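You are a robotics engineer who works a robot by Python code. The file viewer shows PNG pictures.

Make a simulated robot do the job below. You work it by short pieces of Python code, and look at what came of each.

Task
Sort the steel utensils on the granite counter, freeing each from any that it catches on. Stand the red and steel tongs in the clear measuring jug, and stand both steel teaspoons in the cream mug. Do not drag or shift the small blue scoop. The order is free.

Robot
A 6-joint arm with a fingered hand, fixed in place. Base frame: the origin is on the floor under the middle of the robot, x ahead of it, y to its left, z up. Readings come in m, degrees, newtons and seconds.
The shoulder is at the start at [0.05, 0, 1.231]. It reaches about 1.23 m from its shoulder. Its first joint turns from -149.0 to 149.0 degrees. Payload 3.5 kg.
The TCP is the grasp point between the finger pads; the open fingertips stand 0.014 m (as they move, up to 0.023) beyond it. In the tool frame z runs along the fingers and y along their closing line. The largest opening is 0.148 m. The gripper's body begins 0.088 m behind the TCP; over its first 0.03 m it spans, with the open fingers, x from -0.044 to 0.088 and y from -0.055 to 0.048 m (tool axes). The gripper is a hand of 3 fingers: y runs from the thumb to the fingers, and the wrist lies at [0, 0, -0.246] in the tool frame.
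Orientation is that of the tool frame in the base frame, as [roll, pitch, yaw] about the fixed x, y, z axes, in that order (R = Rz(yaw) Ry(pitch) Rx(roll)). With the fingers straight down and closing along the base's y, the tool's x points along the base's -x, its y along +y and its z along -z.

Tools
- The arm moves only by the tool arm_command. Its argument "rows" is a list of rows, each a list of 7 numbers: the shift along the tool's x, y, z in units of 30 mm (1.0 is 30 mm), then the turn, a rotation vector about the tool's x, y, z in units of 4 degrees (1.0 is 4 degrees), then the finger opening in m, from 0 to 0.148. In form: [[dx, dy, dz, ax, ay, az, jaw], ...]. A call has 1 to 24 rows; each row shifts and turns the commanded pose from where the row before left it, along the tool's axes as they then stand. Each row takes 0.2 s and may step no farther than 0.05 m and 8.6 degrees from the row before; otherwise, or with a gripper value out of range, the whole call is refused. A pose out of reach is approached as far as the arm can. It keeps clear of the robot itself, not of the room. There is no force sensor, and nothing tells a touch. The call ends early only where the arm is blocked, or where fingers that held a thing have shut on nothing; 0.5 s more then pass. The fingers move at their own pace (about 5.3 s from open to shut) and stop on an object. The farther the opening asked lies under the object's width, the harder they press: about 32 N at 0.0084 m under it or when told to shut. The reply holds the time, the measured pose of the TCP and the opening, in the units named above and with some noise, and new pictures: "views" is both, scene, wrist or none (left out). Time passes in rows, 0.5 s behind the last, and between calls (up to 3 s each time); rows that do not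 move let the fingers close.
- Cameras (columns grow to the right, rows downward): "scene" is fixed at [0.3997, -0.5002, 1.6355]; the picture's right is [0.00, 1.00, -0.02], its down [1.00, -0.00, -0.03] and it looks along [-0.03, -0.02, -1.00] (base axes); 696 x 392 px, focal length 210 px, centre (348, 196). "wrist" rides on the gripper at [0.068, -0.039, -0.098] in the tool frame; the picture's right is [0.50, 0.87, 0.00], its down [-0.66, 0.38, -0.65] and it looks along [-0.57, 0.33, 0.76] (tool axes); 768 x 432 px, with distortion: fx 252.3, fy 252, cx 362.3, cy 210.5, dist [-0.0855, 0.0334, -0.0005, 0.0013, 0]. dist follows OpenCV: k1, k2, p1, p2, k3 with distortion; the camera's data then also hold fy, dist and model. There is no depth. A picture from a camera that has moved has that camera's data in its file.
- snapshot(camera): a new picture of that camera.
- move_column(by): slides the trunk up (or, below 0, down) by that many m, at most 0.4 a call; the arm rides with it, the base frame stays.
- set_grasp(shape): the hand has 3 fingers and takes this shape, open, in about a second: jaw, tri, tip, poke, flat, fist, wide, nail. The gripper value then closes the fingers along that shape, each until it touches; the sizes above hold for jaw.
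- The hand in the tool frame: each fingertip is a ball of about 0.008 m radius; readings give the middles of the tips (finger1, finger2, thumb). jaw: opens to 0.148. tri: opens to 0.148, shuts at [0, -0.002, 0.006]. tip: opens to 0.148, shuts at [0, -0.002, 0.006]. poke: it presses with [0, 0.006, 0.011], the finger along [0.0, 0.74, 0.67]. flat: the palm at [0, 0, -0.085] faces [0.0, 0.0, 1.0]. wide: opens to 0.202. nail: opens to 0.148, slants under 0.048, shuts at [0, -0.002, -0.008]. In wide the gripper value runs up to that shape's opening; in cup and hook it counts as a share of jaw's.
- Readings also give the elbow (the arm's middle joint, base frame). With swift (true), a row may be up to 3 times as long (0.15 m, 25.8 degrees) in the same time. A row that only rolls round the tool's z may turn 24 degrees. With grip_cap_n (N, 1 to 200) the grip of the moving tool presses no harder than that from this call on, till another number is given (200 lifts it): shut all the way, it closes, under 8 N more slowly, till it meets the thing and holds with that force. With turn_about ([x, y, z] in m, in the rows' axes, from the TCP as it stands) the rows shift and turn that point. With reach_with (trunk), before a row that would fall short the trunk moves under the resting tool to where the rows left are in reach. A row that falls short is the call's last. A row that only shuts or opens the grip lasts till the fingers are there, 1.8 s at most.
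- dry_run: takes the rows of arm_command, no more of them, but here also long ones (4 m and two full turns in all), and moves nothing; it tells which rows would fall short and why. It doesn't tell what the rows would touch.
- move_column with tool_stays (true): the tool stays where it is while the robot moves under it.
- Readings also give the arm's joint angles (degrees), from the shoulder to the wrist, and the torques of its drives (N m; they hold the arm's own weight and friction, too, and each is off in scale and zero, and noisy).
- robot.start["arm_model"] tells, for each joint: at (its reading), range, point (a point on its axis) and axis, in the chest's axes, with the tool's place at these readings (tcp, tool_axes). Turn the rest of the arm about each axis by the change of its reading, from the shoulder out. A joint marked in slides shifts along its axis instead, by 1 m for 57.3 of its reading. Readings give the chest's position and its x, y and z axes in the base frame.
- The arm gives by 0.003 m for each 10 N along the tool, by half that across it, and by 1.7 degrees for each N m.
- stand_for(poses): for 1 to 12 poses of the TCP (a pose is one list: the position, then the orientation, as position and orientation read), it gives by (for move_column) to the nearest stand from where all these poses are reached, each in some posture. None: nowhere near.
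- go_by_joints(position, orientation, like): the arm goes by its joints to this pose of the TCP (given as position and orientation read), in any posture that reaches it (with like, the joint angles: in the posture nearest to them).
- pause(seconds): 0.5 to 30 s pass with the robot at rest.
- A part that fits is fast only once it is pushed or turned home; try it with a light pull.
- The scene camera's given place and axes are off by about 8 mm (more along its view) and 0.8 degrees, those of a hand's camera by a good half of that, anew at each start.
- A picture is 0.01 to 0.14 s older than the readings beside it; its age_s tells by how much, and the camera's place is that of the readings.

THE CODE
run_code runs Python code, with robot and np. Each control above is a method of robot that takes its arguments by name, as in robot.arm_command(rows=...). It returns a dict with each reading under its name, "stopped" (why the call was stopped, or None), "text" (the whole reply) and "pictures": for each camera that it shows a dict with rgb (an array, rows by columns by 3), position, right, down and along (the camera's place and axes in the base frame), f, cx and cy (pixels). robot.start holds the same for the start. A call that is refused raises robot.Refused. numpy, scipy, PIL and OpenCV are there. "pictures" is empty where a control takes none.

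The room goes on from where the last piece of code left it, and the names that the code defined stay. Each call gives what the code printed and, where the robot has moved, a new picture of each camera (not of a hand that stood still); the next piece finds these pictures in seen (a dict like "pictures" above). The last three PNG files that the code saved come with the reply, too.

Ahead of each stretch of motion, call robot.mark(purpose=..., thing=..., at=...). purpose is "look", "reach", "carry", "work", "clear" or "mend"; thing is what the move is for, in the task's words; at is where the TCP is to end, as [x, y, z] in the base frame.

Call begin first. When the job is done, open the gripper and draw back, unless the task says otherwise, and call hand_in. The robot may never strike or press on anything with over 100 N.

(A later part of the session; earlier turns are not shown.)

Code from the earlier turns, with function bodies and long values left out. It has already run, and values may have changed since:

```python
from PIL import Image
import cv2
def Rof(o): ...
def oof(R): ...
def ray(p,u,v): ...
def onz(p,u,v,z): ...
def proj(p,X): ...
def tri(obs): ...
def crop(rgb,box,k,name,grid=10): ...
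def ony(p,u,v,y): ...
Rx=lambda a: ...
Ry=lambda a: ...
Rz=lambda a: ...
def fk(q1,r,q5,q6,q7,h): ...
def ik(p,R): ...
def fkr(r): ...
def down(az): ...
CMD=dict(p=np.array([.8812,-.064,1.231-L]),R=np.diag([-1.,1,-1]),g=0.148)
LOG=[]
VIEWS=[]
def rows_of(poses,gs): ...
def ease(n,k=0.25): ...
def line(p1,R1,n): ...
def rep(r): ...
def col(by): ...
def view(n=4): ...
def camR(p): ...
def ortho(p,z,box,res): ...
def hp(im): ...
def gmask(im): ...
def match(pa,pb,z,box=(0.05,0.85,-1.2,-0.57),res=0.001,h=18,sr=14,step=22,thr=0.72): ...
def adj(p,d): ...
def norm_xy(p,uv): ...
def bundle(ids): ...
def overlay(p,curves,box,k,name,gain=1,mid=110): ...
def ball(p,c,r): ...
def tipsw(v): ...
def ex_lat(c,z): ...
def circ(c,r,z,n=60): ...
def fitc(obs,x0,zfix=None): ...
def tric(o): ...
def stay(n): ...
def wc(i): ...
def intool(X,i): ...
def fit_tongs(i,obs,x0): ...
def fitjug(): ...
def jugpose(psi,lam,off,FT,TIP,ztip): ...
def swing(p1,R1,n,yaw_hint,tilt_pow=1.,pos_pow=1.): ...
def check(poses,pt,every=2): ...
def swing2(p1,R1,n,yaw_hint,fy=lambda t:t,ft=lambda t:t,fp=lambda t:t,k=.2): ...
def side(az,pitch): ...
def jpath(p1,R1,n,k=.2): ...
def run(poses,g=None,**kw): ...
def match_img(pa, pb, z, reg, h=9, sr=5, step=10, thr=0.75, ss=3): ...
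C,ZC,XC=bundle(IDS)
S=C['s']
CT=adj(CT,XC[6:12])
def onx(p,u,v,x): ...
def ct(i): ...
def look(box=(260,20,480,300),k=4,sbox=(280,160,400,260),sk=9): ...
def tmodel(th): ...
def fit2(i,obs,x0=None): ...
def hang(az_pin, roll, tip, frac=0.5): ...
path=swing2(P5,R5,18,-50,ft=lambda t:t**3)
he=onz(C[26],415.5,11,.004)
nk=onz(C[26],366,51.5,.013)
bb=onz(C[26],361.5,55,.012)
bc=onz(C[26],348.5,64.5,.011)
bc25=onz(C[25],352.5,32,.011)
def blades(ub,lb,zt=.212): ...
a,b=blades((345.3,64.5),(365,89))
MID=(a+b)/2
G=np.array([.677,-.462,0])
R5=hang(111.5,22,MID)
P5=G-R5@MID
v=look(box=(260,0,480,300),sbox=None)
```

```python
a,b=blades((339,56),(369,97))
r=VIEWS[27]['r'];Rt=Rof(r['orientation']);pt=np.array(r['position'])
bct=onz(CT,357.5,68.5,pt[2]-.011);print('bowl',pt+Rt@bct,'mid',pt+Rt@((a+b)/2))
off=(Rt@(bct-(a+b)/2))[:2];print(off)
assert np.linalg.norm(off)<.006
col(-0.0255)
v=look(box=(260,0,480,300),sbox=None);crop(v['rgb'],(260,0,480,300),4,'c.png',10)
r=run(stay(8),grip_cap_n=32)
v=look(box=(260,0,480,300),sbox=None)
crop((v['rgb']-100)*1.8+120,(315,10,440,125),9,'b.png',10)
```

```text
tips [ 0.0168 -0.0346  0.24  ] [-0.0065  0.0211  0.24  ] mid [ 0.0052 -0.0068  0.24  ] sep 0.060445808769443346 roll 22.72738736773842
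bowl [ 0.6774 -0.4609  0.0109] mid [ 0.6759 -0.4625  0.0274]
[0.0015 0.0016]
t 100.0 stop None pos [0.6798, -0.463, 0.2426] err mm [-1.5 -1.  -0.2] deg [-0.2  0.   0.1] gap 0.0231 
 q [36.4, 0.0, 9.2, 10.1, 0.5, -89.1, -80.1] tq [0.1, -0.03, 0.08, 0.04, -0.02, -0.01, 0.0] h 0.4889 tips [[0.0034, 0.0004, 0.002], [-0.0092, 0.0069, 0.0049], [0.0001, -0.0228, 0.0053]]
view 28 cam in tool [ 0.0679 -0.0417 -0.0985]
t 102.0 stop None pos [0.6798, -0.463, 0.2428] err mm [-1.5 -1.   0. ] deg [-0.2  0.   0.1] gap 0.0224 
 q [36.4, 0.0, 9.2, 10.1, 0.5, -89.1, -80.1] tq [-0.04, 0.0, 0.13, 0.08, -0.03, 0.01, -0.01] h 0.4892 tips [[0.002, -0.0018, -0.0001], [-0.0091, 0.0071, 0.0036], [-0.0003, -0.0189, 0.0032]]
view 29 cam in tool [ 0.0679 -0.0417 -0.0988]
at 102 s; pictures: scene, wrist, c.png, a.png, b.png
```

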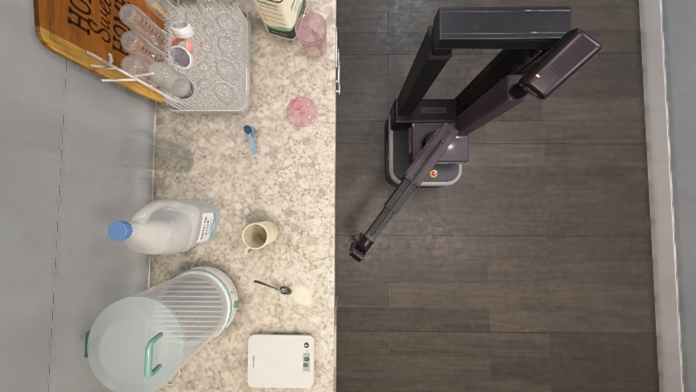

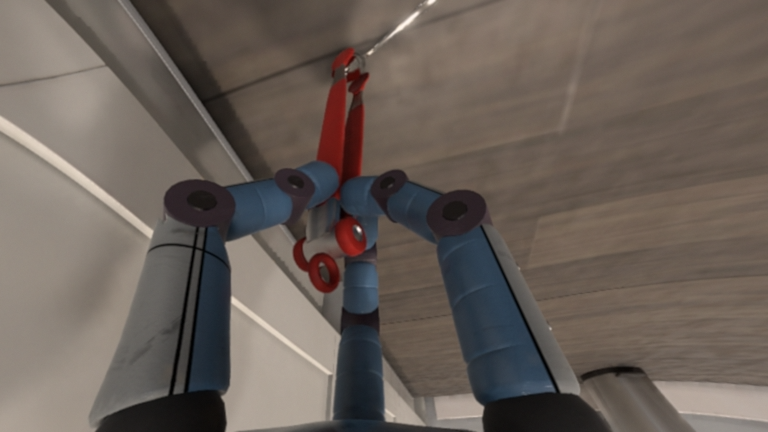

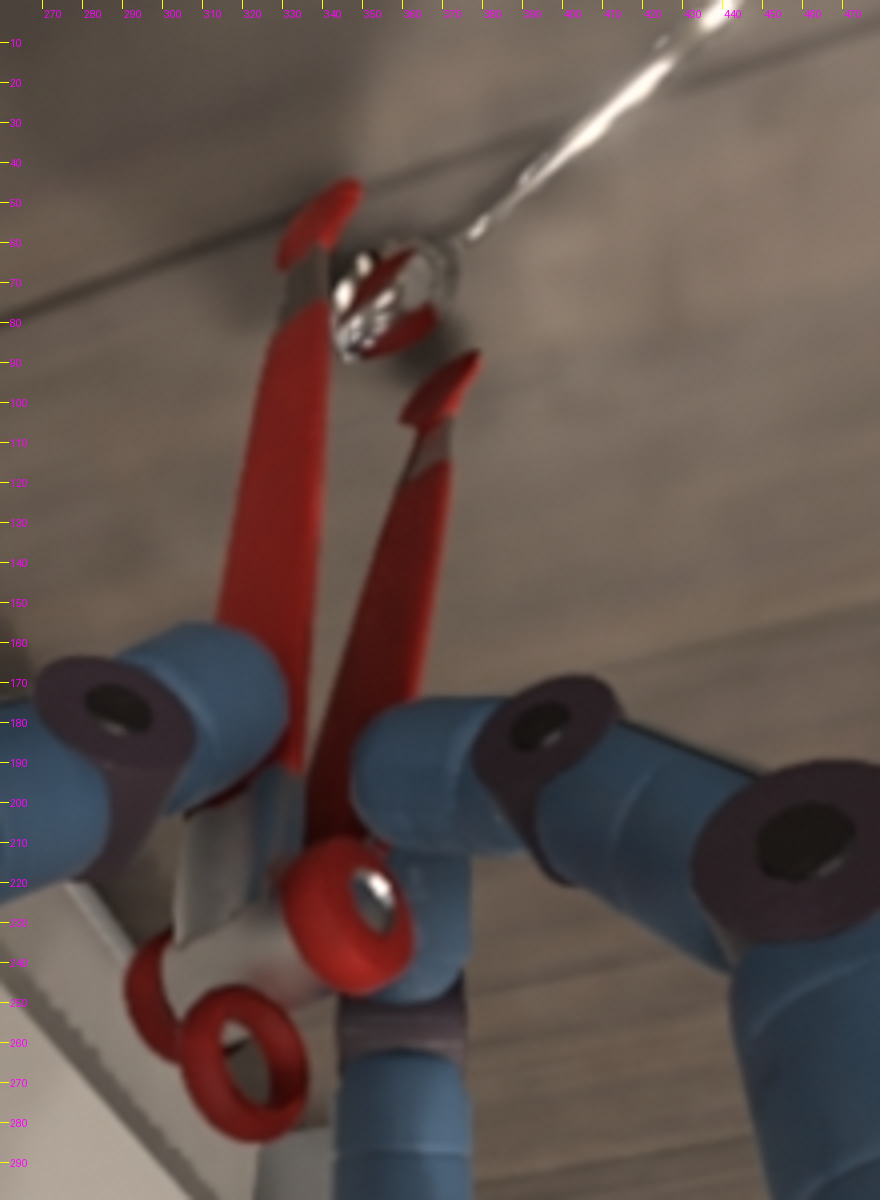

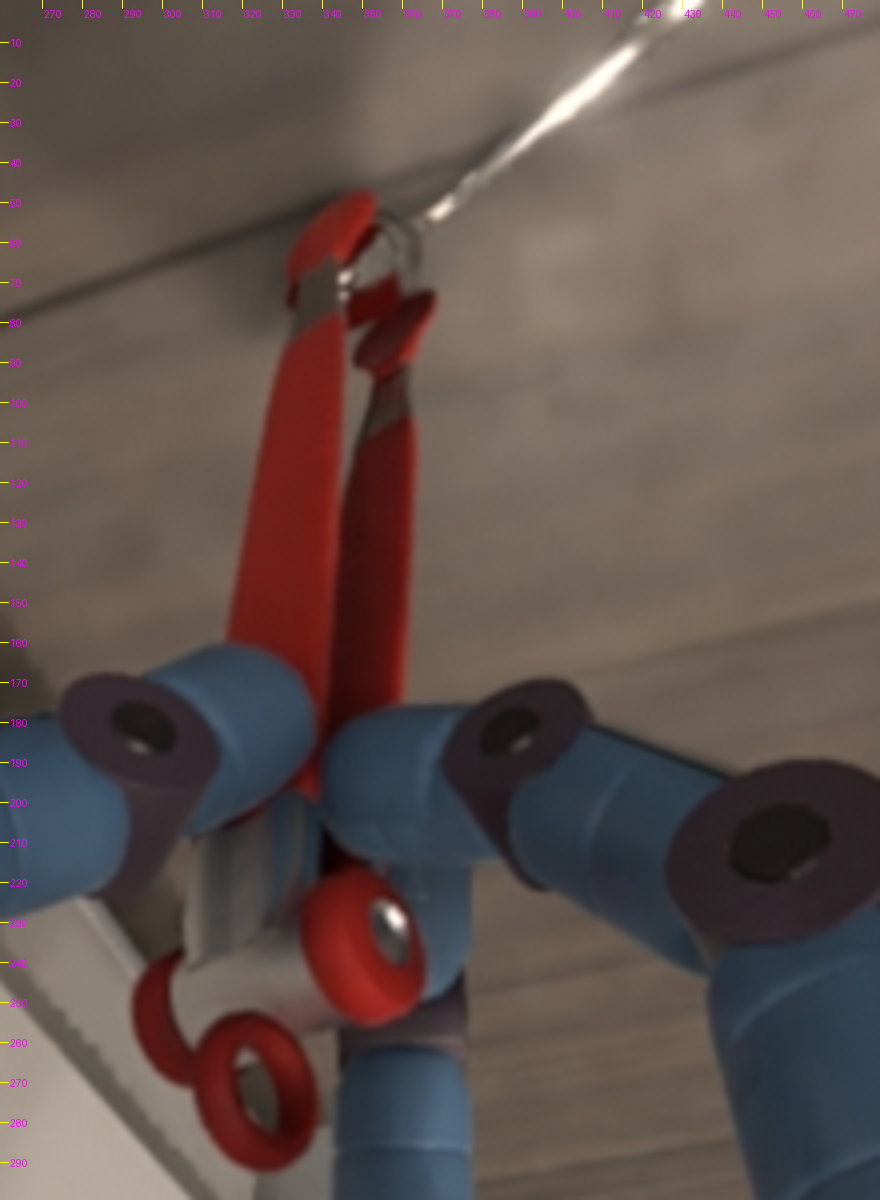

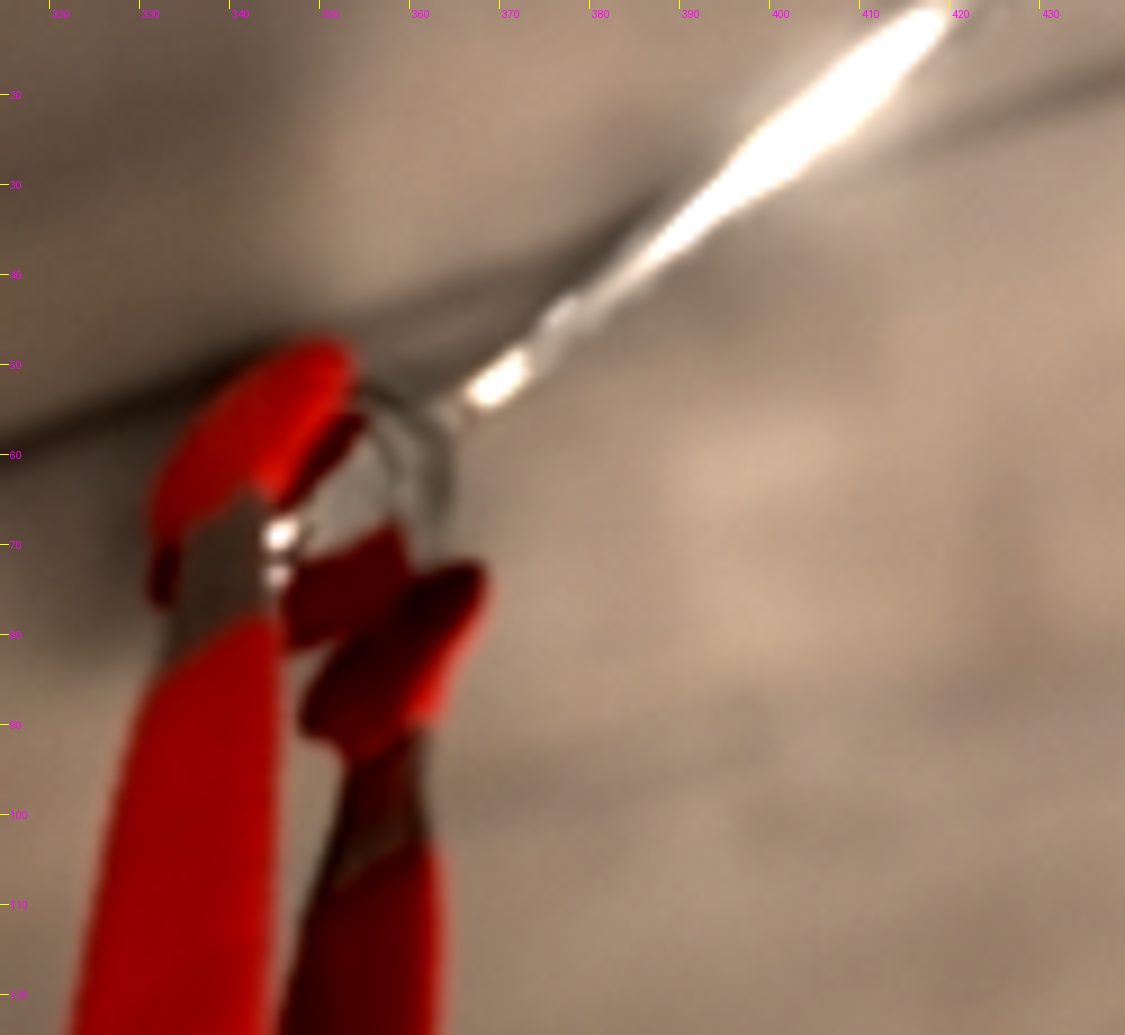

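```python
col(0.04)
v=look(box=(260,0,480,300),sbox=None)
crop((v['rgb']-100)*1.8+120,(315,0,440,125),9,'b.png',10)
```

```text
t 103.0 stop None pos [0.6806, -0.4622, 0.283] err mm [-0.7 -0.2  0.2] deg [-0.2  0.   0.1] gap 0.022 
 q [36.4, 0.0, 9.2, 10.1, 0.5, -89.1, -80.1] tq [-0.11, -0.04, 0.11, 0.02, -0.03, 0.02, 0.0] h 0.5293 tips [[0.0014, -0.0023, -0.0012], [-0.0095, 0.0047, 0.0039], [0.0002, -0.0168, 0.0017]]
view 30 cam in tool [ 0.0681 -0.0414 -0.0988]
at 103 s; pictures: scene, wrist, a.png, b.png
```

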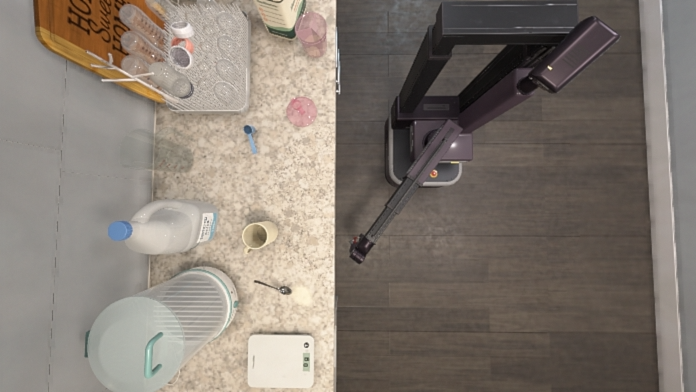

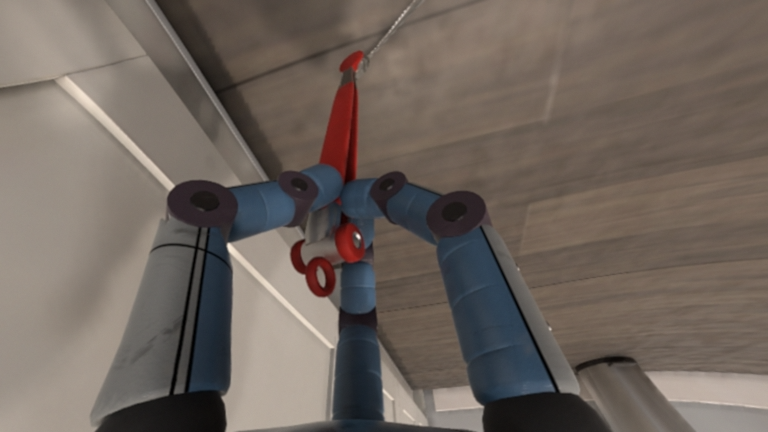

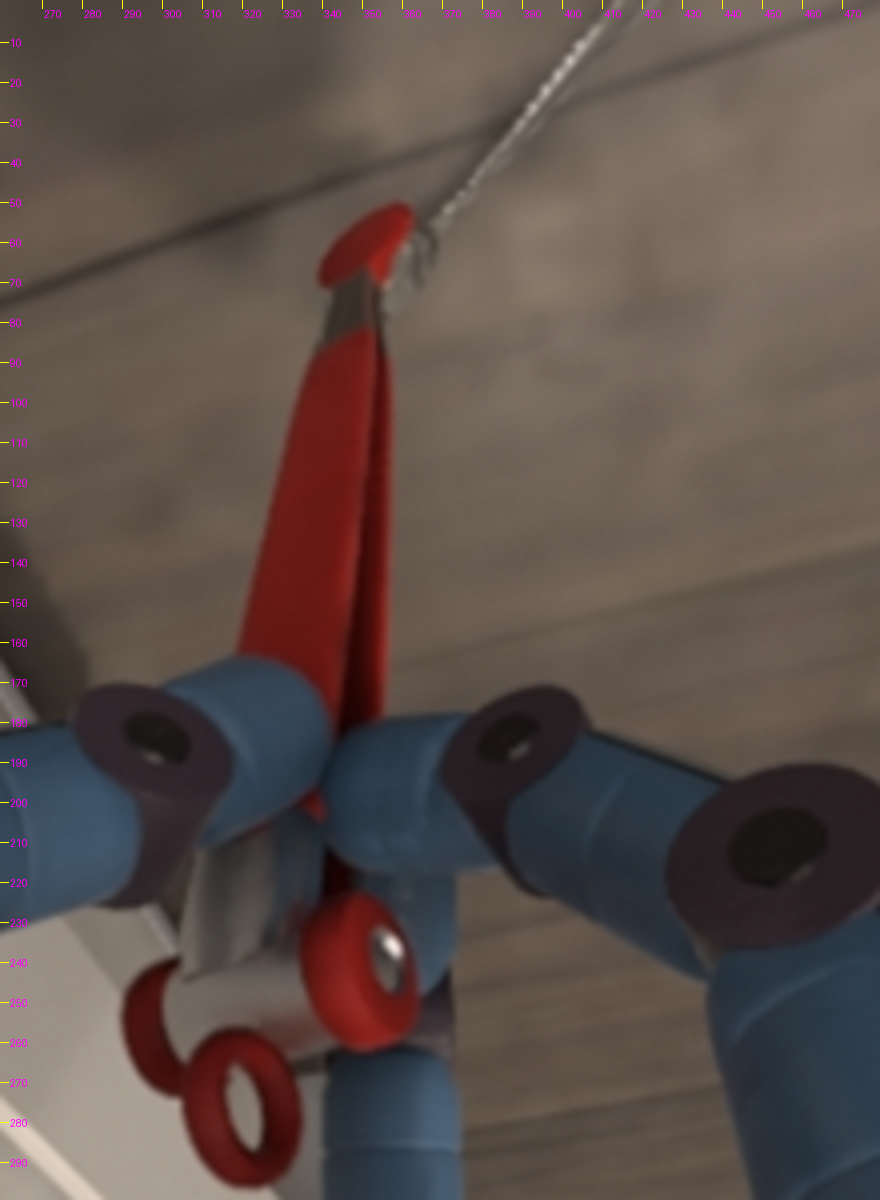

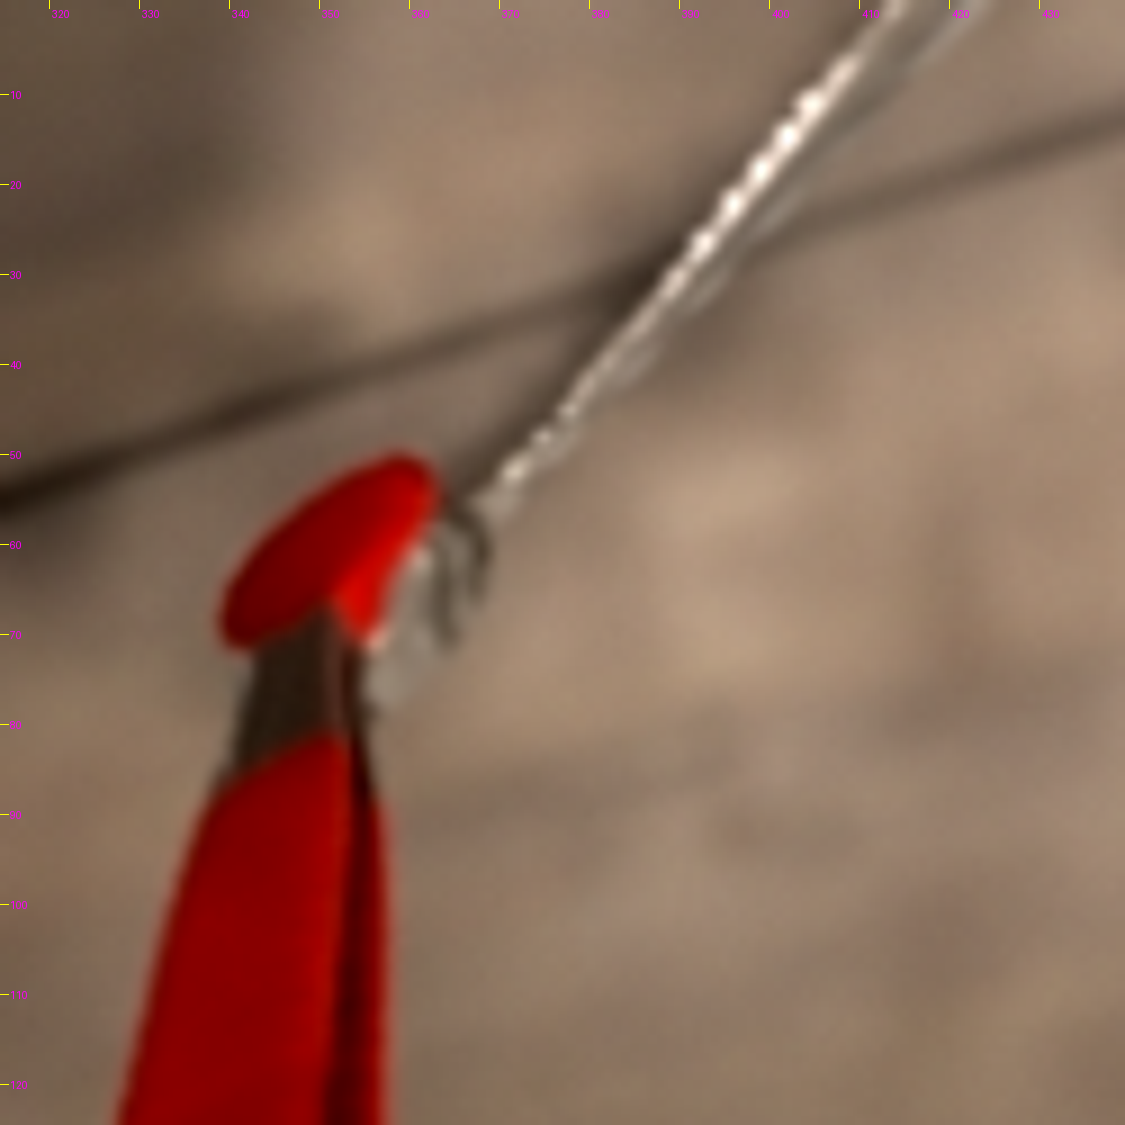

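```python
sb_h=tric([('s',253.7,280.5),(0,251.7,290.7),(1,405.5,299.7),(9,311.5,286.5)]);sb_t=tric([('s',291.3,291.5),(0,327,286.3),(1,484.5,282.7),(9,309.7,343.3),(4,697.5,334)])
print(sb_h,sb_t)
SH,ST=sb_h[0],sb_t[0];ax=(SH-ST)*[1,1,0];ln=np.linalg.norm(ax);ax/=ln;nrm=np.cross(ax,[0,0,1]);print('len',ln,'az',np.degrees(np.arctan2(ax[1],ax[0])))
def sideview(p,O,ax,s0=-.01,s1=.155,z0=-.01,z1=.03,res=.00015):
    ss,zz=np.meshgrid(np.arange(s0,s1,res),np.arange(z1,z0,-res));P=O*[1,1,0]+ss.ravel()[:,None]*ax+(ZC+zz.ravel())[:,None]*np.array([0,0,1])
    uv=proj(p,P).reshape(*ss.shape,2).astype(np.float32);im=cv2.remap(p['rgb'].astype(np.float32),uv[...,0],uv[...,1],cv2.INTER_CUBIC)
    for z in(0,.01,.02):im[int((z1-z)/res),::4]=[0,0,255]
    for s_ in np.arange(0,.15,.02):im[::4,int((s_-s0)/res)]=[0,0,255]
    return im
AH,AT=tric([(0,224.3,168.5),(1,404.5,190),(2,550,152),(4,601,238.5),(5,525.5,161)])[0],onz(S,332.8,202.5,ZC+.012);axA=(AH-AT)*[1,1,0];axA/=np.linalg.norm(axA);print(AH,AT)
Image.fromarray(np.clip(np.vstack([sideview(C[i],ST,ax) for i in(4,9,1)]+[sideview(C[i],AT,axA) for i in(4,5)]),0,255).astype(np.uint8)).save('a.png')
def seat(i,b1,b2,riv):
    p1,p2=onz(CT,*b1,.21),onz(CT,*b2,.21);roll=np.degrees(np.arctan2(*(p2-p1)[[1,0]]));tips=np.array(VIEWS[i]['r']['fingertips']);R=Rz(roll)
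    o,d=ray(CT,*riv);mid=(tips[1]+tips[2])/2;t=((mid-o)@R[:,1])/(d@R[:,1]);print(i,'roll',roll.round(1),'width',np.linalg.norm(p2-p1).round(4))
seat(15,(293.5,75.5),(302,46.5),(367,202));seat(21,(336.5,91),(355,72),(361.5,226.5));seat(24,(347.5,82.5),(367.5,63.5),(356,232));seat(30,(340,70.5),(362,51.5),(356,239))
Image.fromarray(np.hstack([crop((VIEWS[i]['rgb']*(1 if i<25 else 1.6)),(285,160,385,305),5,'b.png',10) for i in(21,24,30)])).save('b.png')
```

```text
(array([ 0.6718, -0.8324,  0.9118]), [array([-0.3, -0.5]), array([ 0.6, -0.1]), array([0.2, 0.3]), array([-0. ,  0.2])]) (array([ 0.7076, -0.6978,  0.9211]), [array([0.1, 0.7]), array([-0.2,  0.1]), array([0.2, 0.1]), array([ 1.2, -1.4]), array([0.8, 0.5])])
len 0.13926233231600718 az -104.87937021837904
[ 0.4698 -0.6811  0.9118] [ 0.4039 -0.5599  0.9217]
15 roll -4.4 width 0.0309
21 roll 17.0 width 0.0293
24 roll 18.9 width 0.0294
30 roll 22.6 width 0.0302
at 103 s; pictures: a.png, b.png
```

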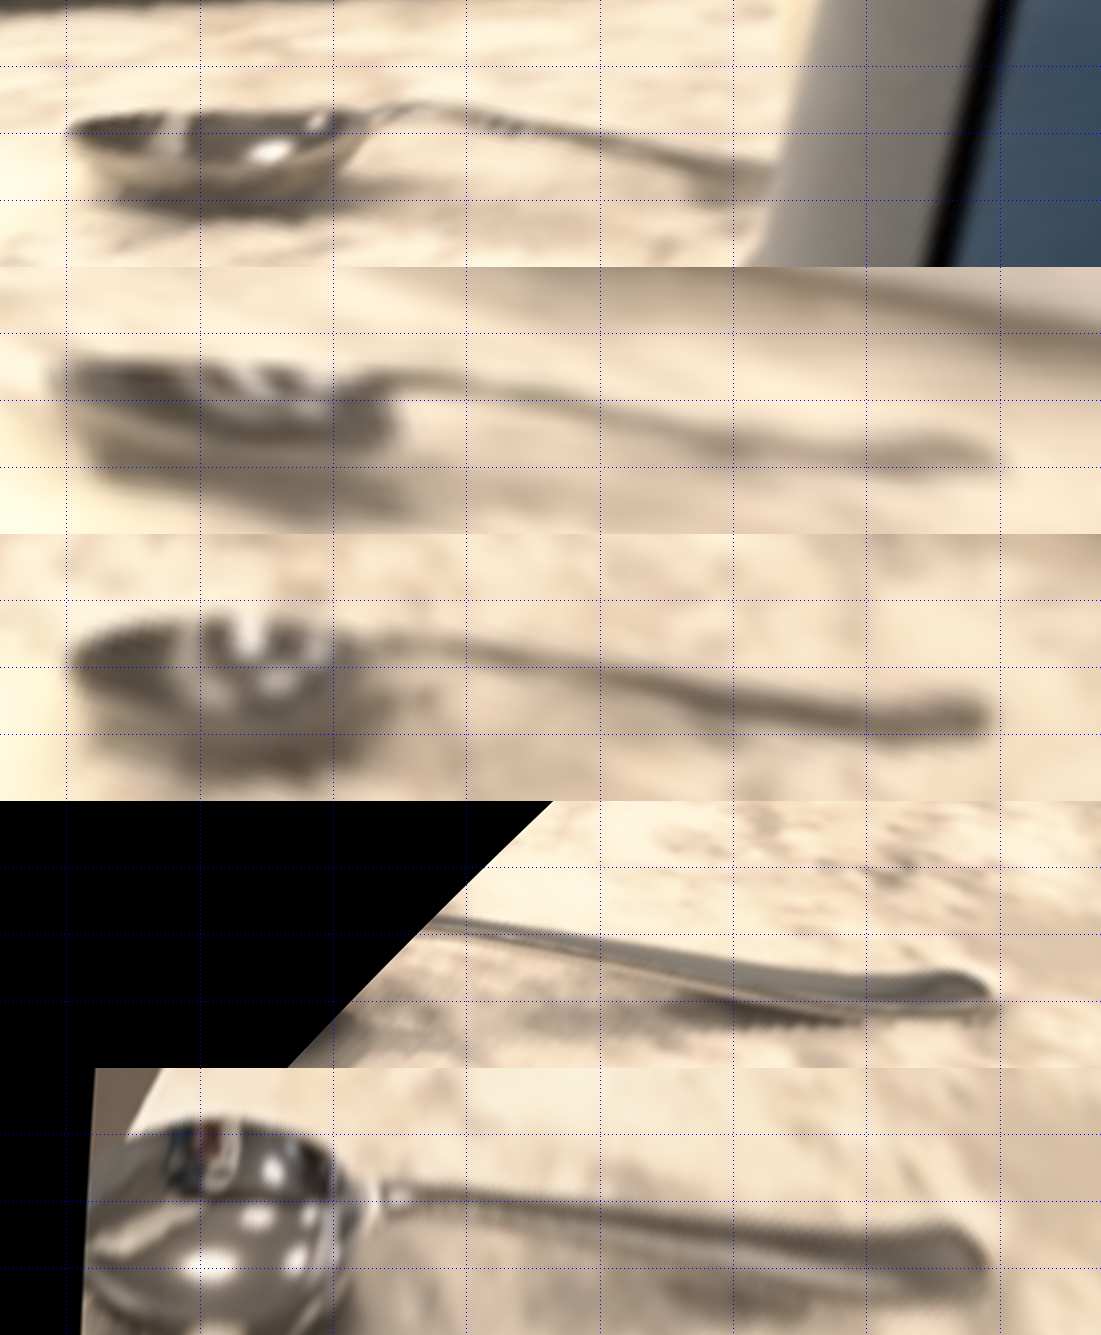

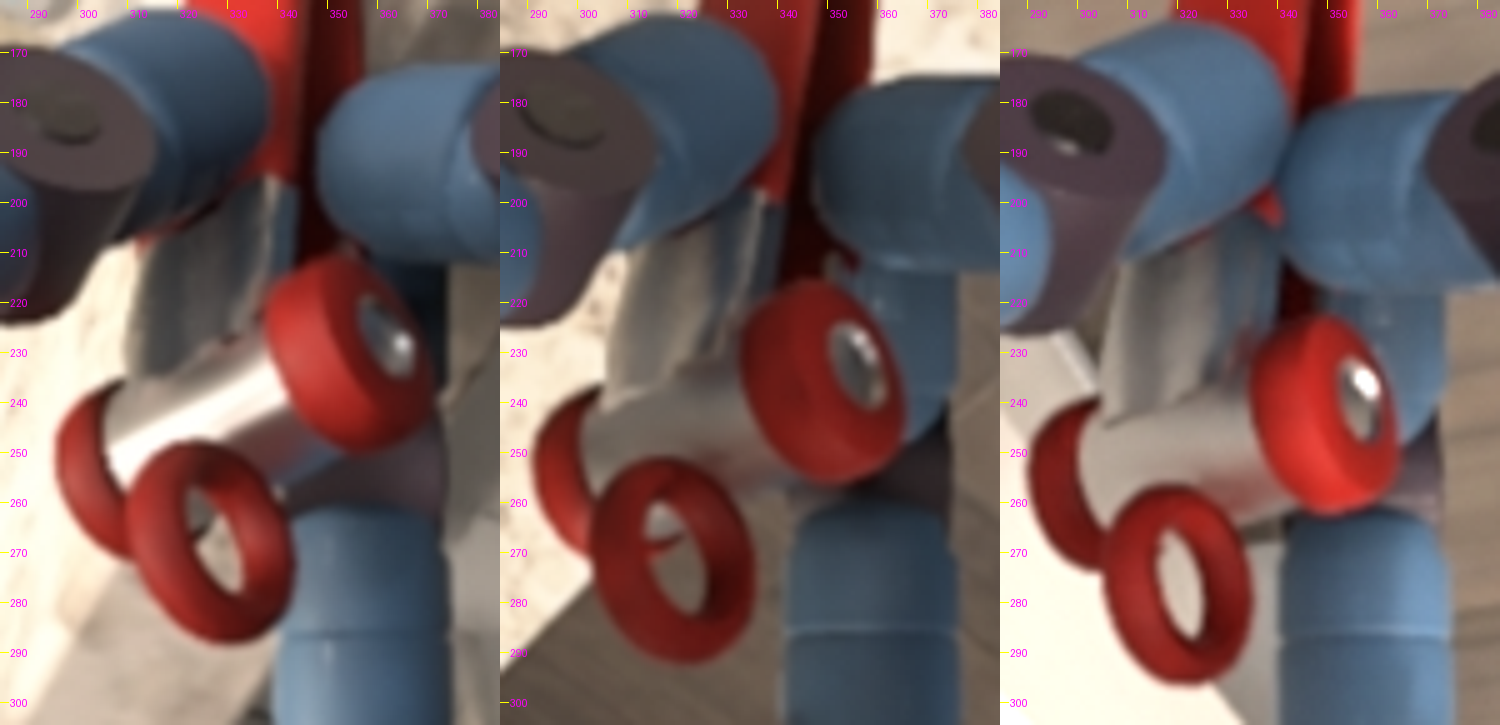

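```python
n1=onz(C[30],371.8,52,.0135);n2=onz(C[30],419,0,.002);bb=onz(C[30],367,57,.012);d=(n2-n1)*[1,1,0];d/=np.linalg.norm(d);SAZ=np.degrees(np.arctan2(d[1],d[0]));print(n1,n2,bb,SAZ)
a,b=blades((351,61),(352.5,63));MIDC=(a+b)/2
G=bb+d*.019;print('target',G)
R5=hang(SAZ,27,MIDC);P5=G-R5@MIDC;print(P5,ik(P5,R5))
r=run(line(P5,R5,7),grip_cap_n=17)
col(-0.02)
v=look(box=(260,0,480,300),sbox=None)
crop((v['rgb']-100)*1.8+120,(305,0,430,125),9,'b.png',10)
```

```text
[ 0.6667 -0.4413  0.0135] [ 0.6315 -0.3745  0.002 ] [ 0.6708 -0.4487  0.012 ] 117.81121261047305
tips [ 0.0192 -0.0196  0.24  ] [ 0.0181 -0.017   0.24  ] mid [ 0.0186 -0.0183  0.24  ] sep 0.0028227536494008216 roll 21.388129887130955
target [ 0.6619 -0.4319  0.012 ]
[ 0.6749 -0.4297  0.2531] [ 35.2136   0.7489   2.1578 -87.806  -90.091    0.4984]
t 104.9 stop None pos [0.6735, -0.4298, 0.2829] err mm [-1.4 -0.1 -0.2] deg [-0.2  0.1 -0.1] gap 0.021 
 q [35.2, 0.0, 8.4, 9.2, 1.9, -87.8, -89.9] tq [0.03, -0.02, -0.02, 0.47, -0.02, -0.02, 0.03] h 0.5293 tips [[0.0007, 0.0035, 0.0018], [-0.0097, 0.0053, 0.005], [-0.0003, -0.0202, 0.0038]]
t 106.0 stop None pos [0.673, -0.4294, 0.2626] err mm [-1.9  0.3 -0.5] deg [-0.2  0.3 -0. ] gap 0.022 
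 q [35.2, 0.0, 8.4, 9.2, 1.9, -87.8, -89.9] tq [-0.02, 0.01, 0.15, 0.15, 0.01, 0.03, 0.0] h 0.5075 tips [[0.0017, 0.0012, 0.0014], [-0.0093, 0.0052, 0.0038], [-0.0002, -0.0214, 0.004]]
view 31 cam in tool [ 0.0686 -0.0402 -0.0992]
at 106 s; pictures: scene, wrist, a.png, b.png
```

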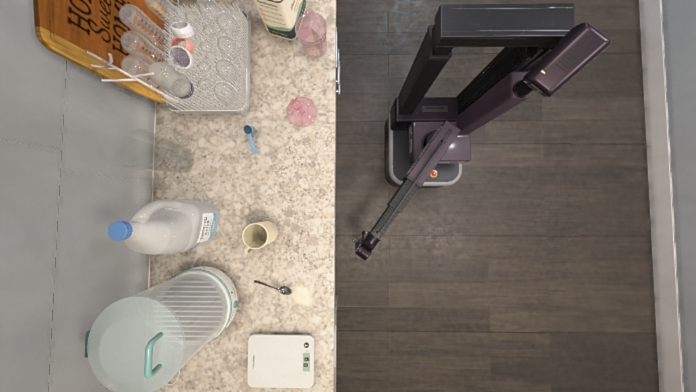

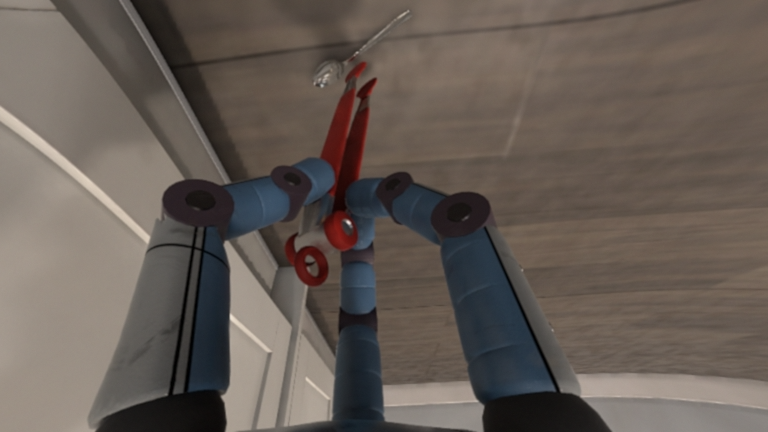

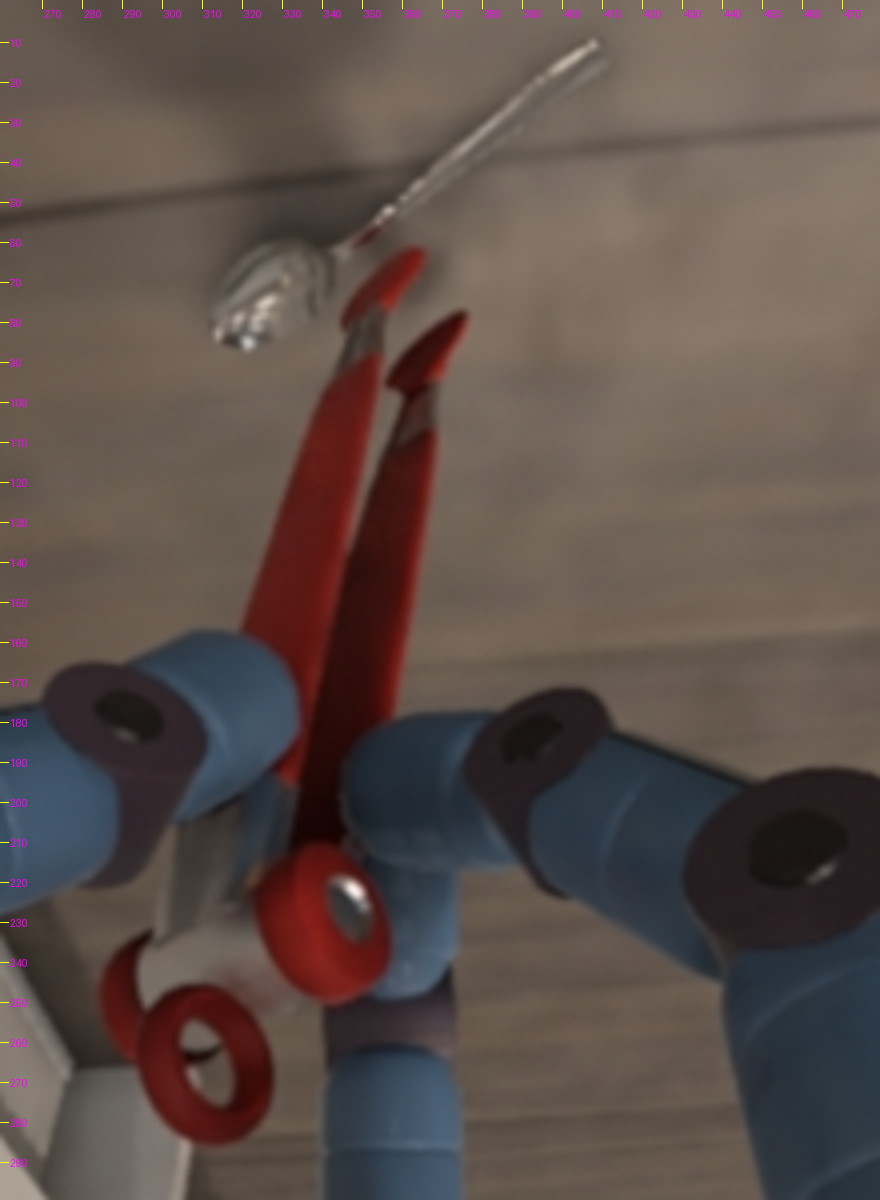

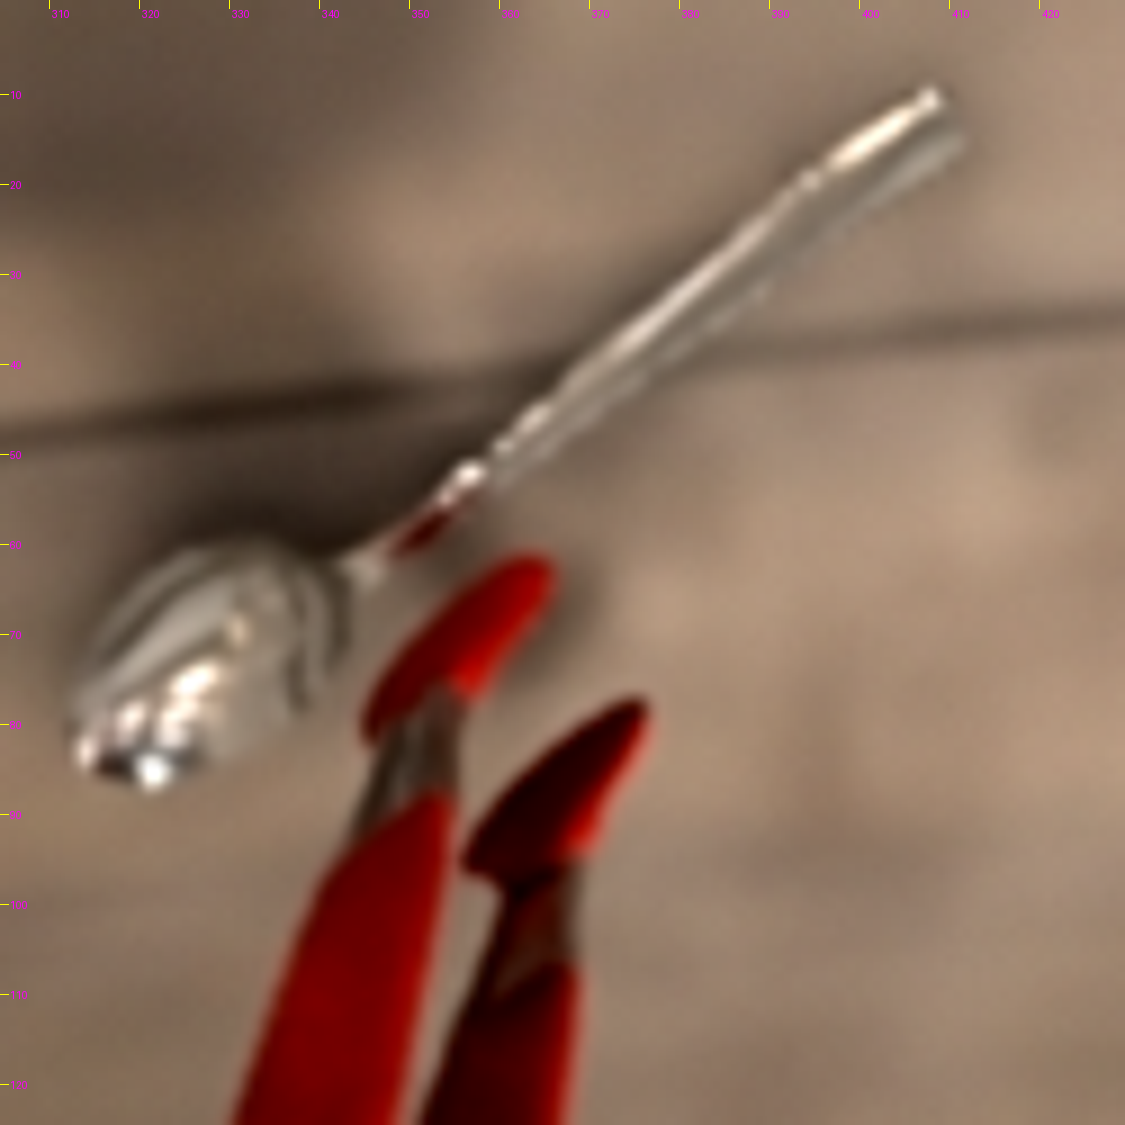

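```python
a,b=blades((355.3,71.5),(366,87.5))
r=VIEWS[31]['r'];Rt=Rof(r['orientation']);pt=np.array(r['position'])
def wtool(i):
    r=VIEWS[i]['r'];Rt=Rof(r['orientation']);q=dict(ct(i));q['position']=np.array(r['position'])+Rt@CT['position']
    for k in('right','down','along'):q[k]=Rt@CT[k]
    return q
c=wtool(31);he=onz(c,411,11.5,.002);nk=onz(c,345,62.5,.012);d=(he-nk)*[1,1,0];d/=np.linalg.norm(d);G=he-d*(.139-.064);print(he,nk,G,np.degrees(np.arctan2(d[1],d[0])),onz(c,314.5,86,.01))
AIM=a+(b-a)*.42
R5=hang(np.degrees(np.arctan2(d[1],d[0])),25,(AIM+MIDC)/2);P5=G-R5@AIM+(CMD['p']-pt)*[1,1,0]*.7
r=run(line(P5,R5,4))
col(-0.0215)
v=look(box=(260,0,480,300),sbox=None)
crop((v['rgb']-100)*1.8+120,(305,10,430,135),9,'b.png',10)
print(LOG[-1]['trunk travel left (down, up)'])
```

```text
tips [ 0.0115 -0.0094  0.24  ] [0.0017 0.0117 0.24  ] mid [0.0066 0.0012 0.24  ] sep 0.0232015747069524 roll 24.78398375164478
[ 0.6252 -0.3633  0.002 ] [ 0.6685 -0.4432  0.012 ] [ 0.6609 -0.4292  0.002 ] 118.45010197190909 [ 0.6924 -0.4861  0.01  ]
t 107.5 stop None pos [0.6587, -0.4324, 0.2633] err mm [-1.8  0.9  0.4] deg [-0.2 -0.1  0.3] gap 0.0217 
 q [35.7, 0.0, 8.2, 9.0, 1.0, -88.3, -89.5] tq [-0.32, -0.03, -0.05, -0.11, -0.05, 0.03, 0.04] h 0.5079 tips [[0.0017, -0.0004, 0.0013], [-0.0093, 0.0052, 0.0038], [-0.0002, -0.0214, 0.004]]
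t 108.4 stop None pos [0.6592, -0.4328, 0.2422] err mm [-1.3  0.5  0.8] deg [-0.2 -0.1  0.3] gap 0.0224 
 q [35.7, 0.0, 8.2, 9.0, 1.0, -88.3, -89.5] tq [-0.24, 0.0, -0.07, 0.06, -0.09, 0.05, 0.02] h 0.4882 tips [[0.0033, 0.0001, 0.0016], [-0.0093, 0.0052, 0.0038], [-0.0002, -0.0214, 0.004]]
view 32 cam in tool [ 0.069  -0.0398 -0.0988]
[-0.002, 0.968]
at 108 s; pictures: scene, wrist, a.png, b.png
```

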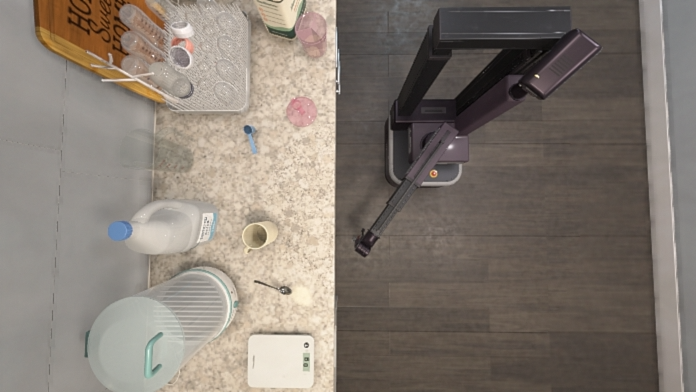

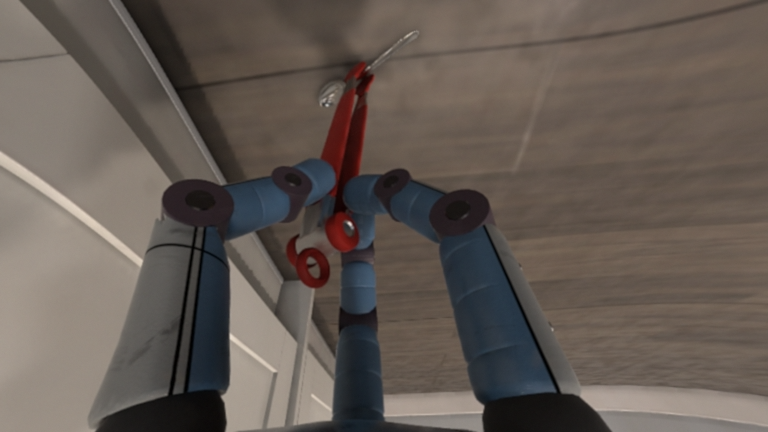

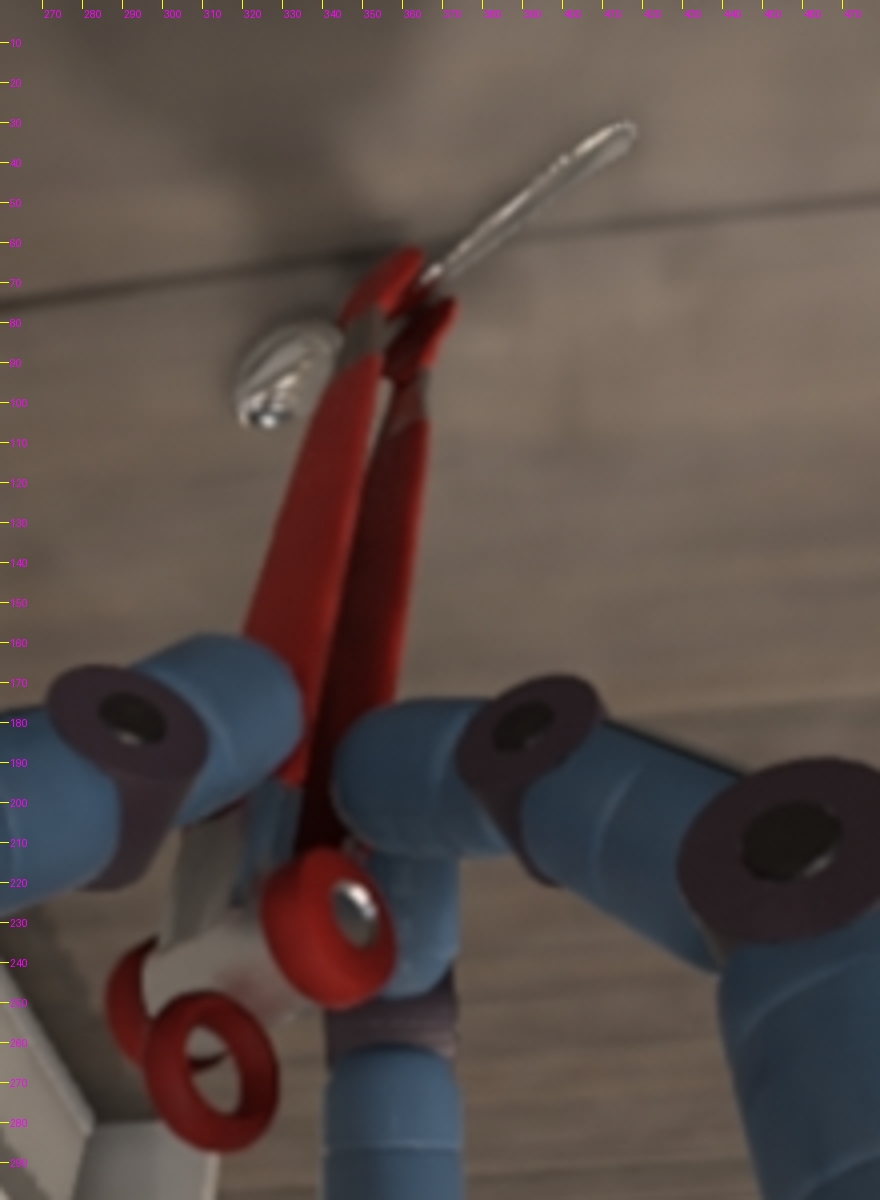

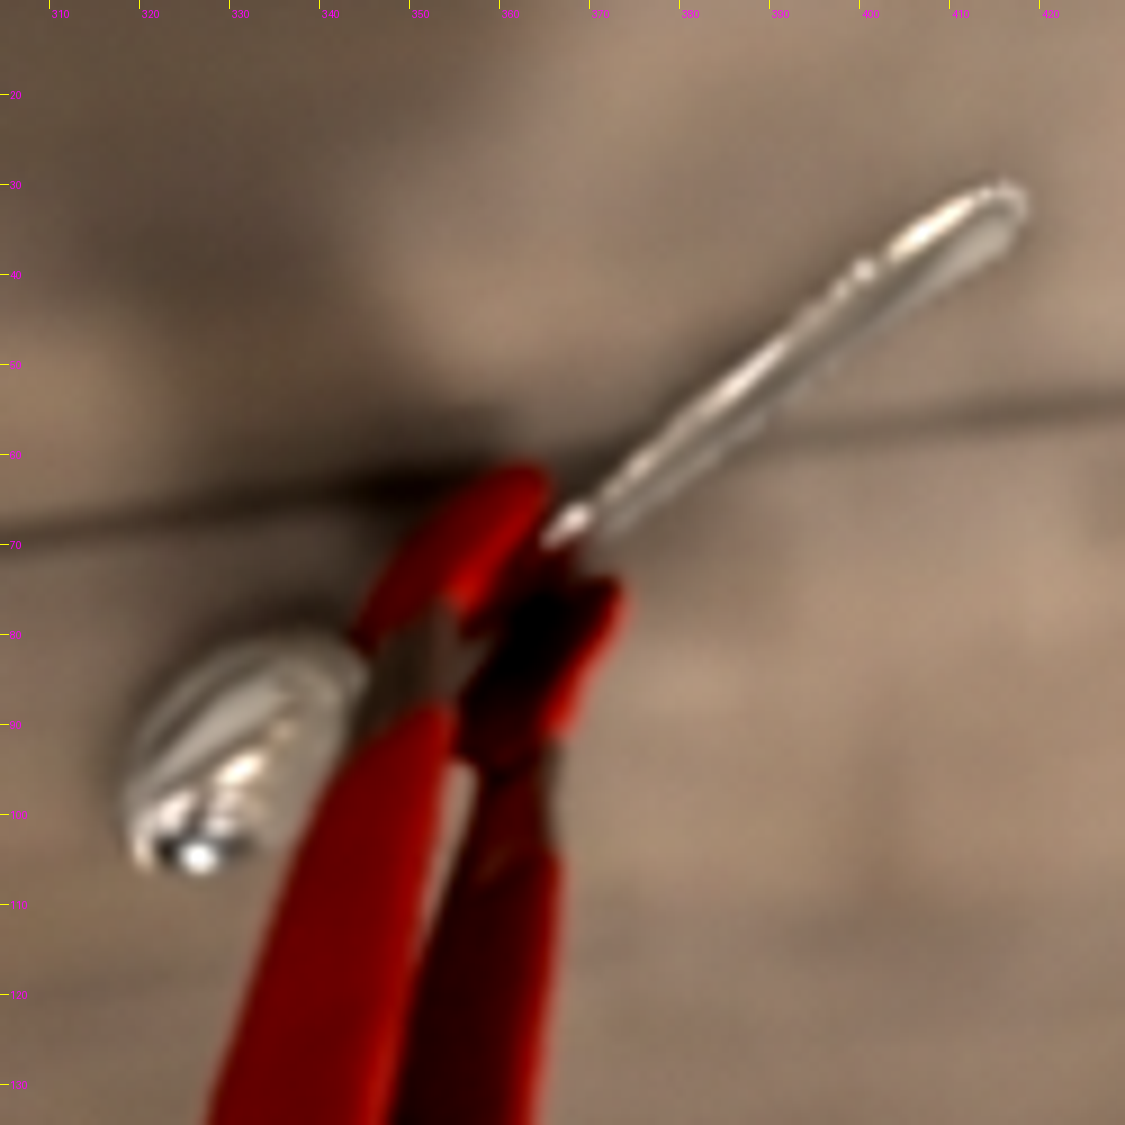

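```python
try: col(-0.002)
except robot.Refused as e: print(e)
r=run(stay(10),grip_cap_n=34)
v=look(box=(260,0,480,300),sbox=None);crop(v['rgb']*1.4,(260,0,480,300),4,'c.png',10)
col(0.03)
v=look(box=(260,0,480,300),sbox=None)
crop((v['rgb']-100)*1.8+120,(305,0,430,125),9,'b.png',10)
```

```text
t 109.3 stop None pos [0.6594, -0.4331, 0.2397] err mm [-1.1  0.2  0.3] deg [-0.4 -0.   0.4] gap 0.0231 
 q [35.6, 0.0, 8.2, 9.0, 0.8, -88.3, -89.5] tq [-0.28, -0.05, 0.19, 0.14, -0.02, 0.02, 0.01] h 0.4851 tips [[0.0028, -0.0015, 0.0008], [-0.0079, 0.0039, 0.0033], [-0.001, -0.0198, 0.0032]]
t 111.7 stop None pos [0.6598, -0.433, 0.2395] err mm [-0.7  0.3  0.1] deg [-0.2 -0.3  0.4] gap 0.0232 
 q [35.7, 0.0, 8.2, 9.0, 1.1, -88.2, -89.6] tq [0.67, -0.04, 0.05, -0.04, -0.25, -0.11, 0.01] h 0.485 tips [[0.0016, -0.0021, -0.0001], [-0.008, 0.0061, 0.0032], [-0.0003, -0.0179, 0.0014]]
view 33 cam in tool [ 0.0688 -0.0418 -0.0982]
t 112.8 stop None pos [0.6602, -0.4329, 0.2695] err mm [-0.3  0.4  0.1] deg [-0.1 -0.1  0.4] gap 0.0224 
 q [35.7, 0.0, 8.2, 9.0, 1.0, -88.3, -89.6] tq [-0.4, -0.02, -0.14, -0.15, 0.0, 0.02, 0.01] h 0.5152 tips [[0.0003, -0.0005, 0.0003], [-0.009, 0.006, 0.0038], [0.0005, -0.0161, 0.0021]]
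view 34 cam in tool [ 0.0685 -0.0411 -0.0977]
at 113 s; pictures: scene, wrist, c.png, a.png, b.png
```

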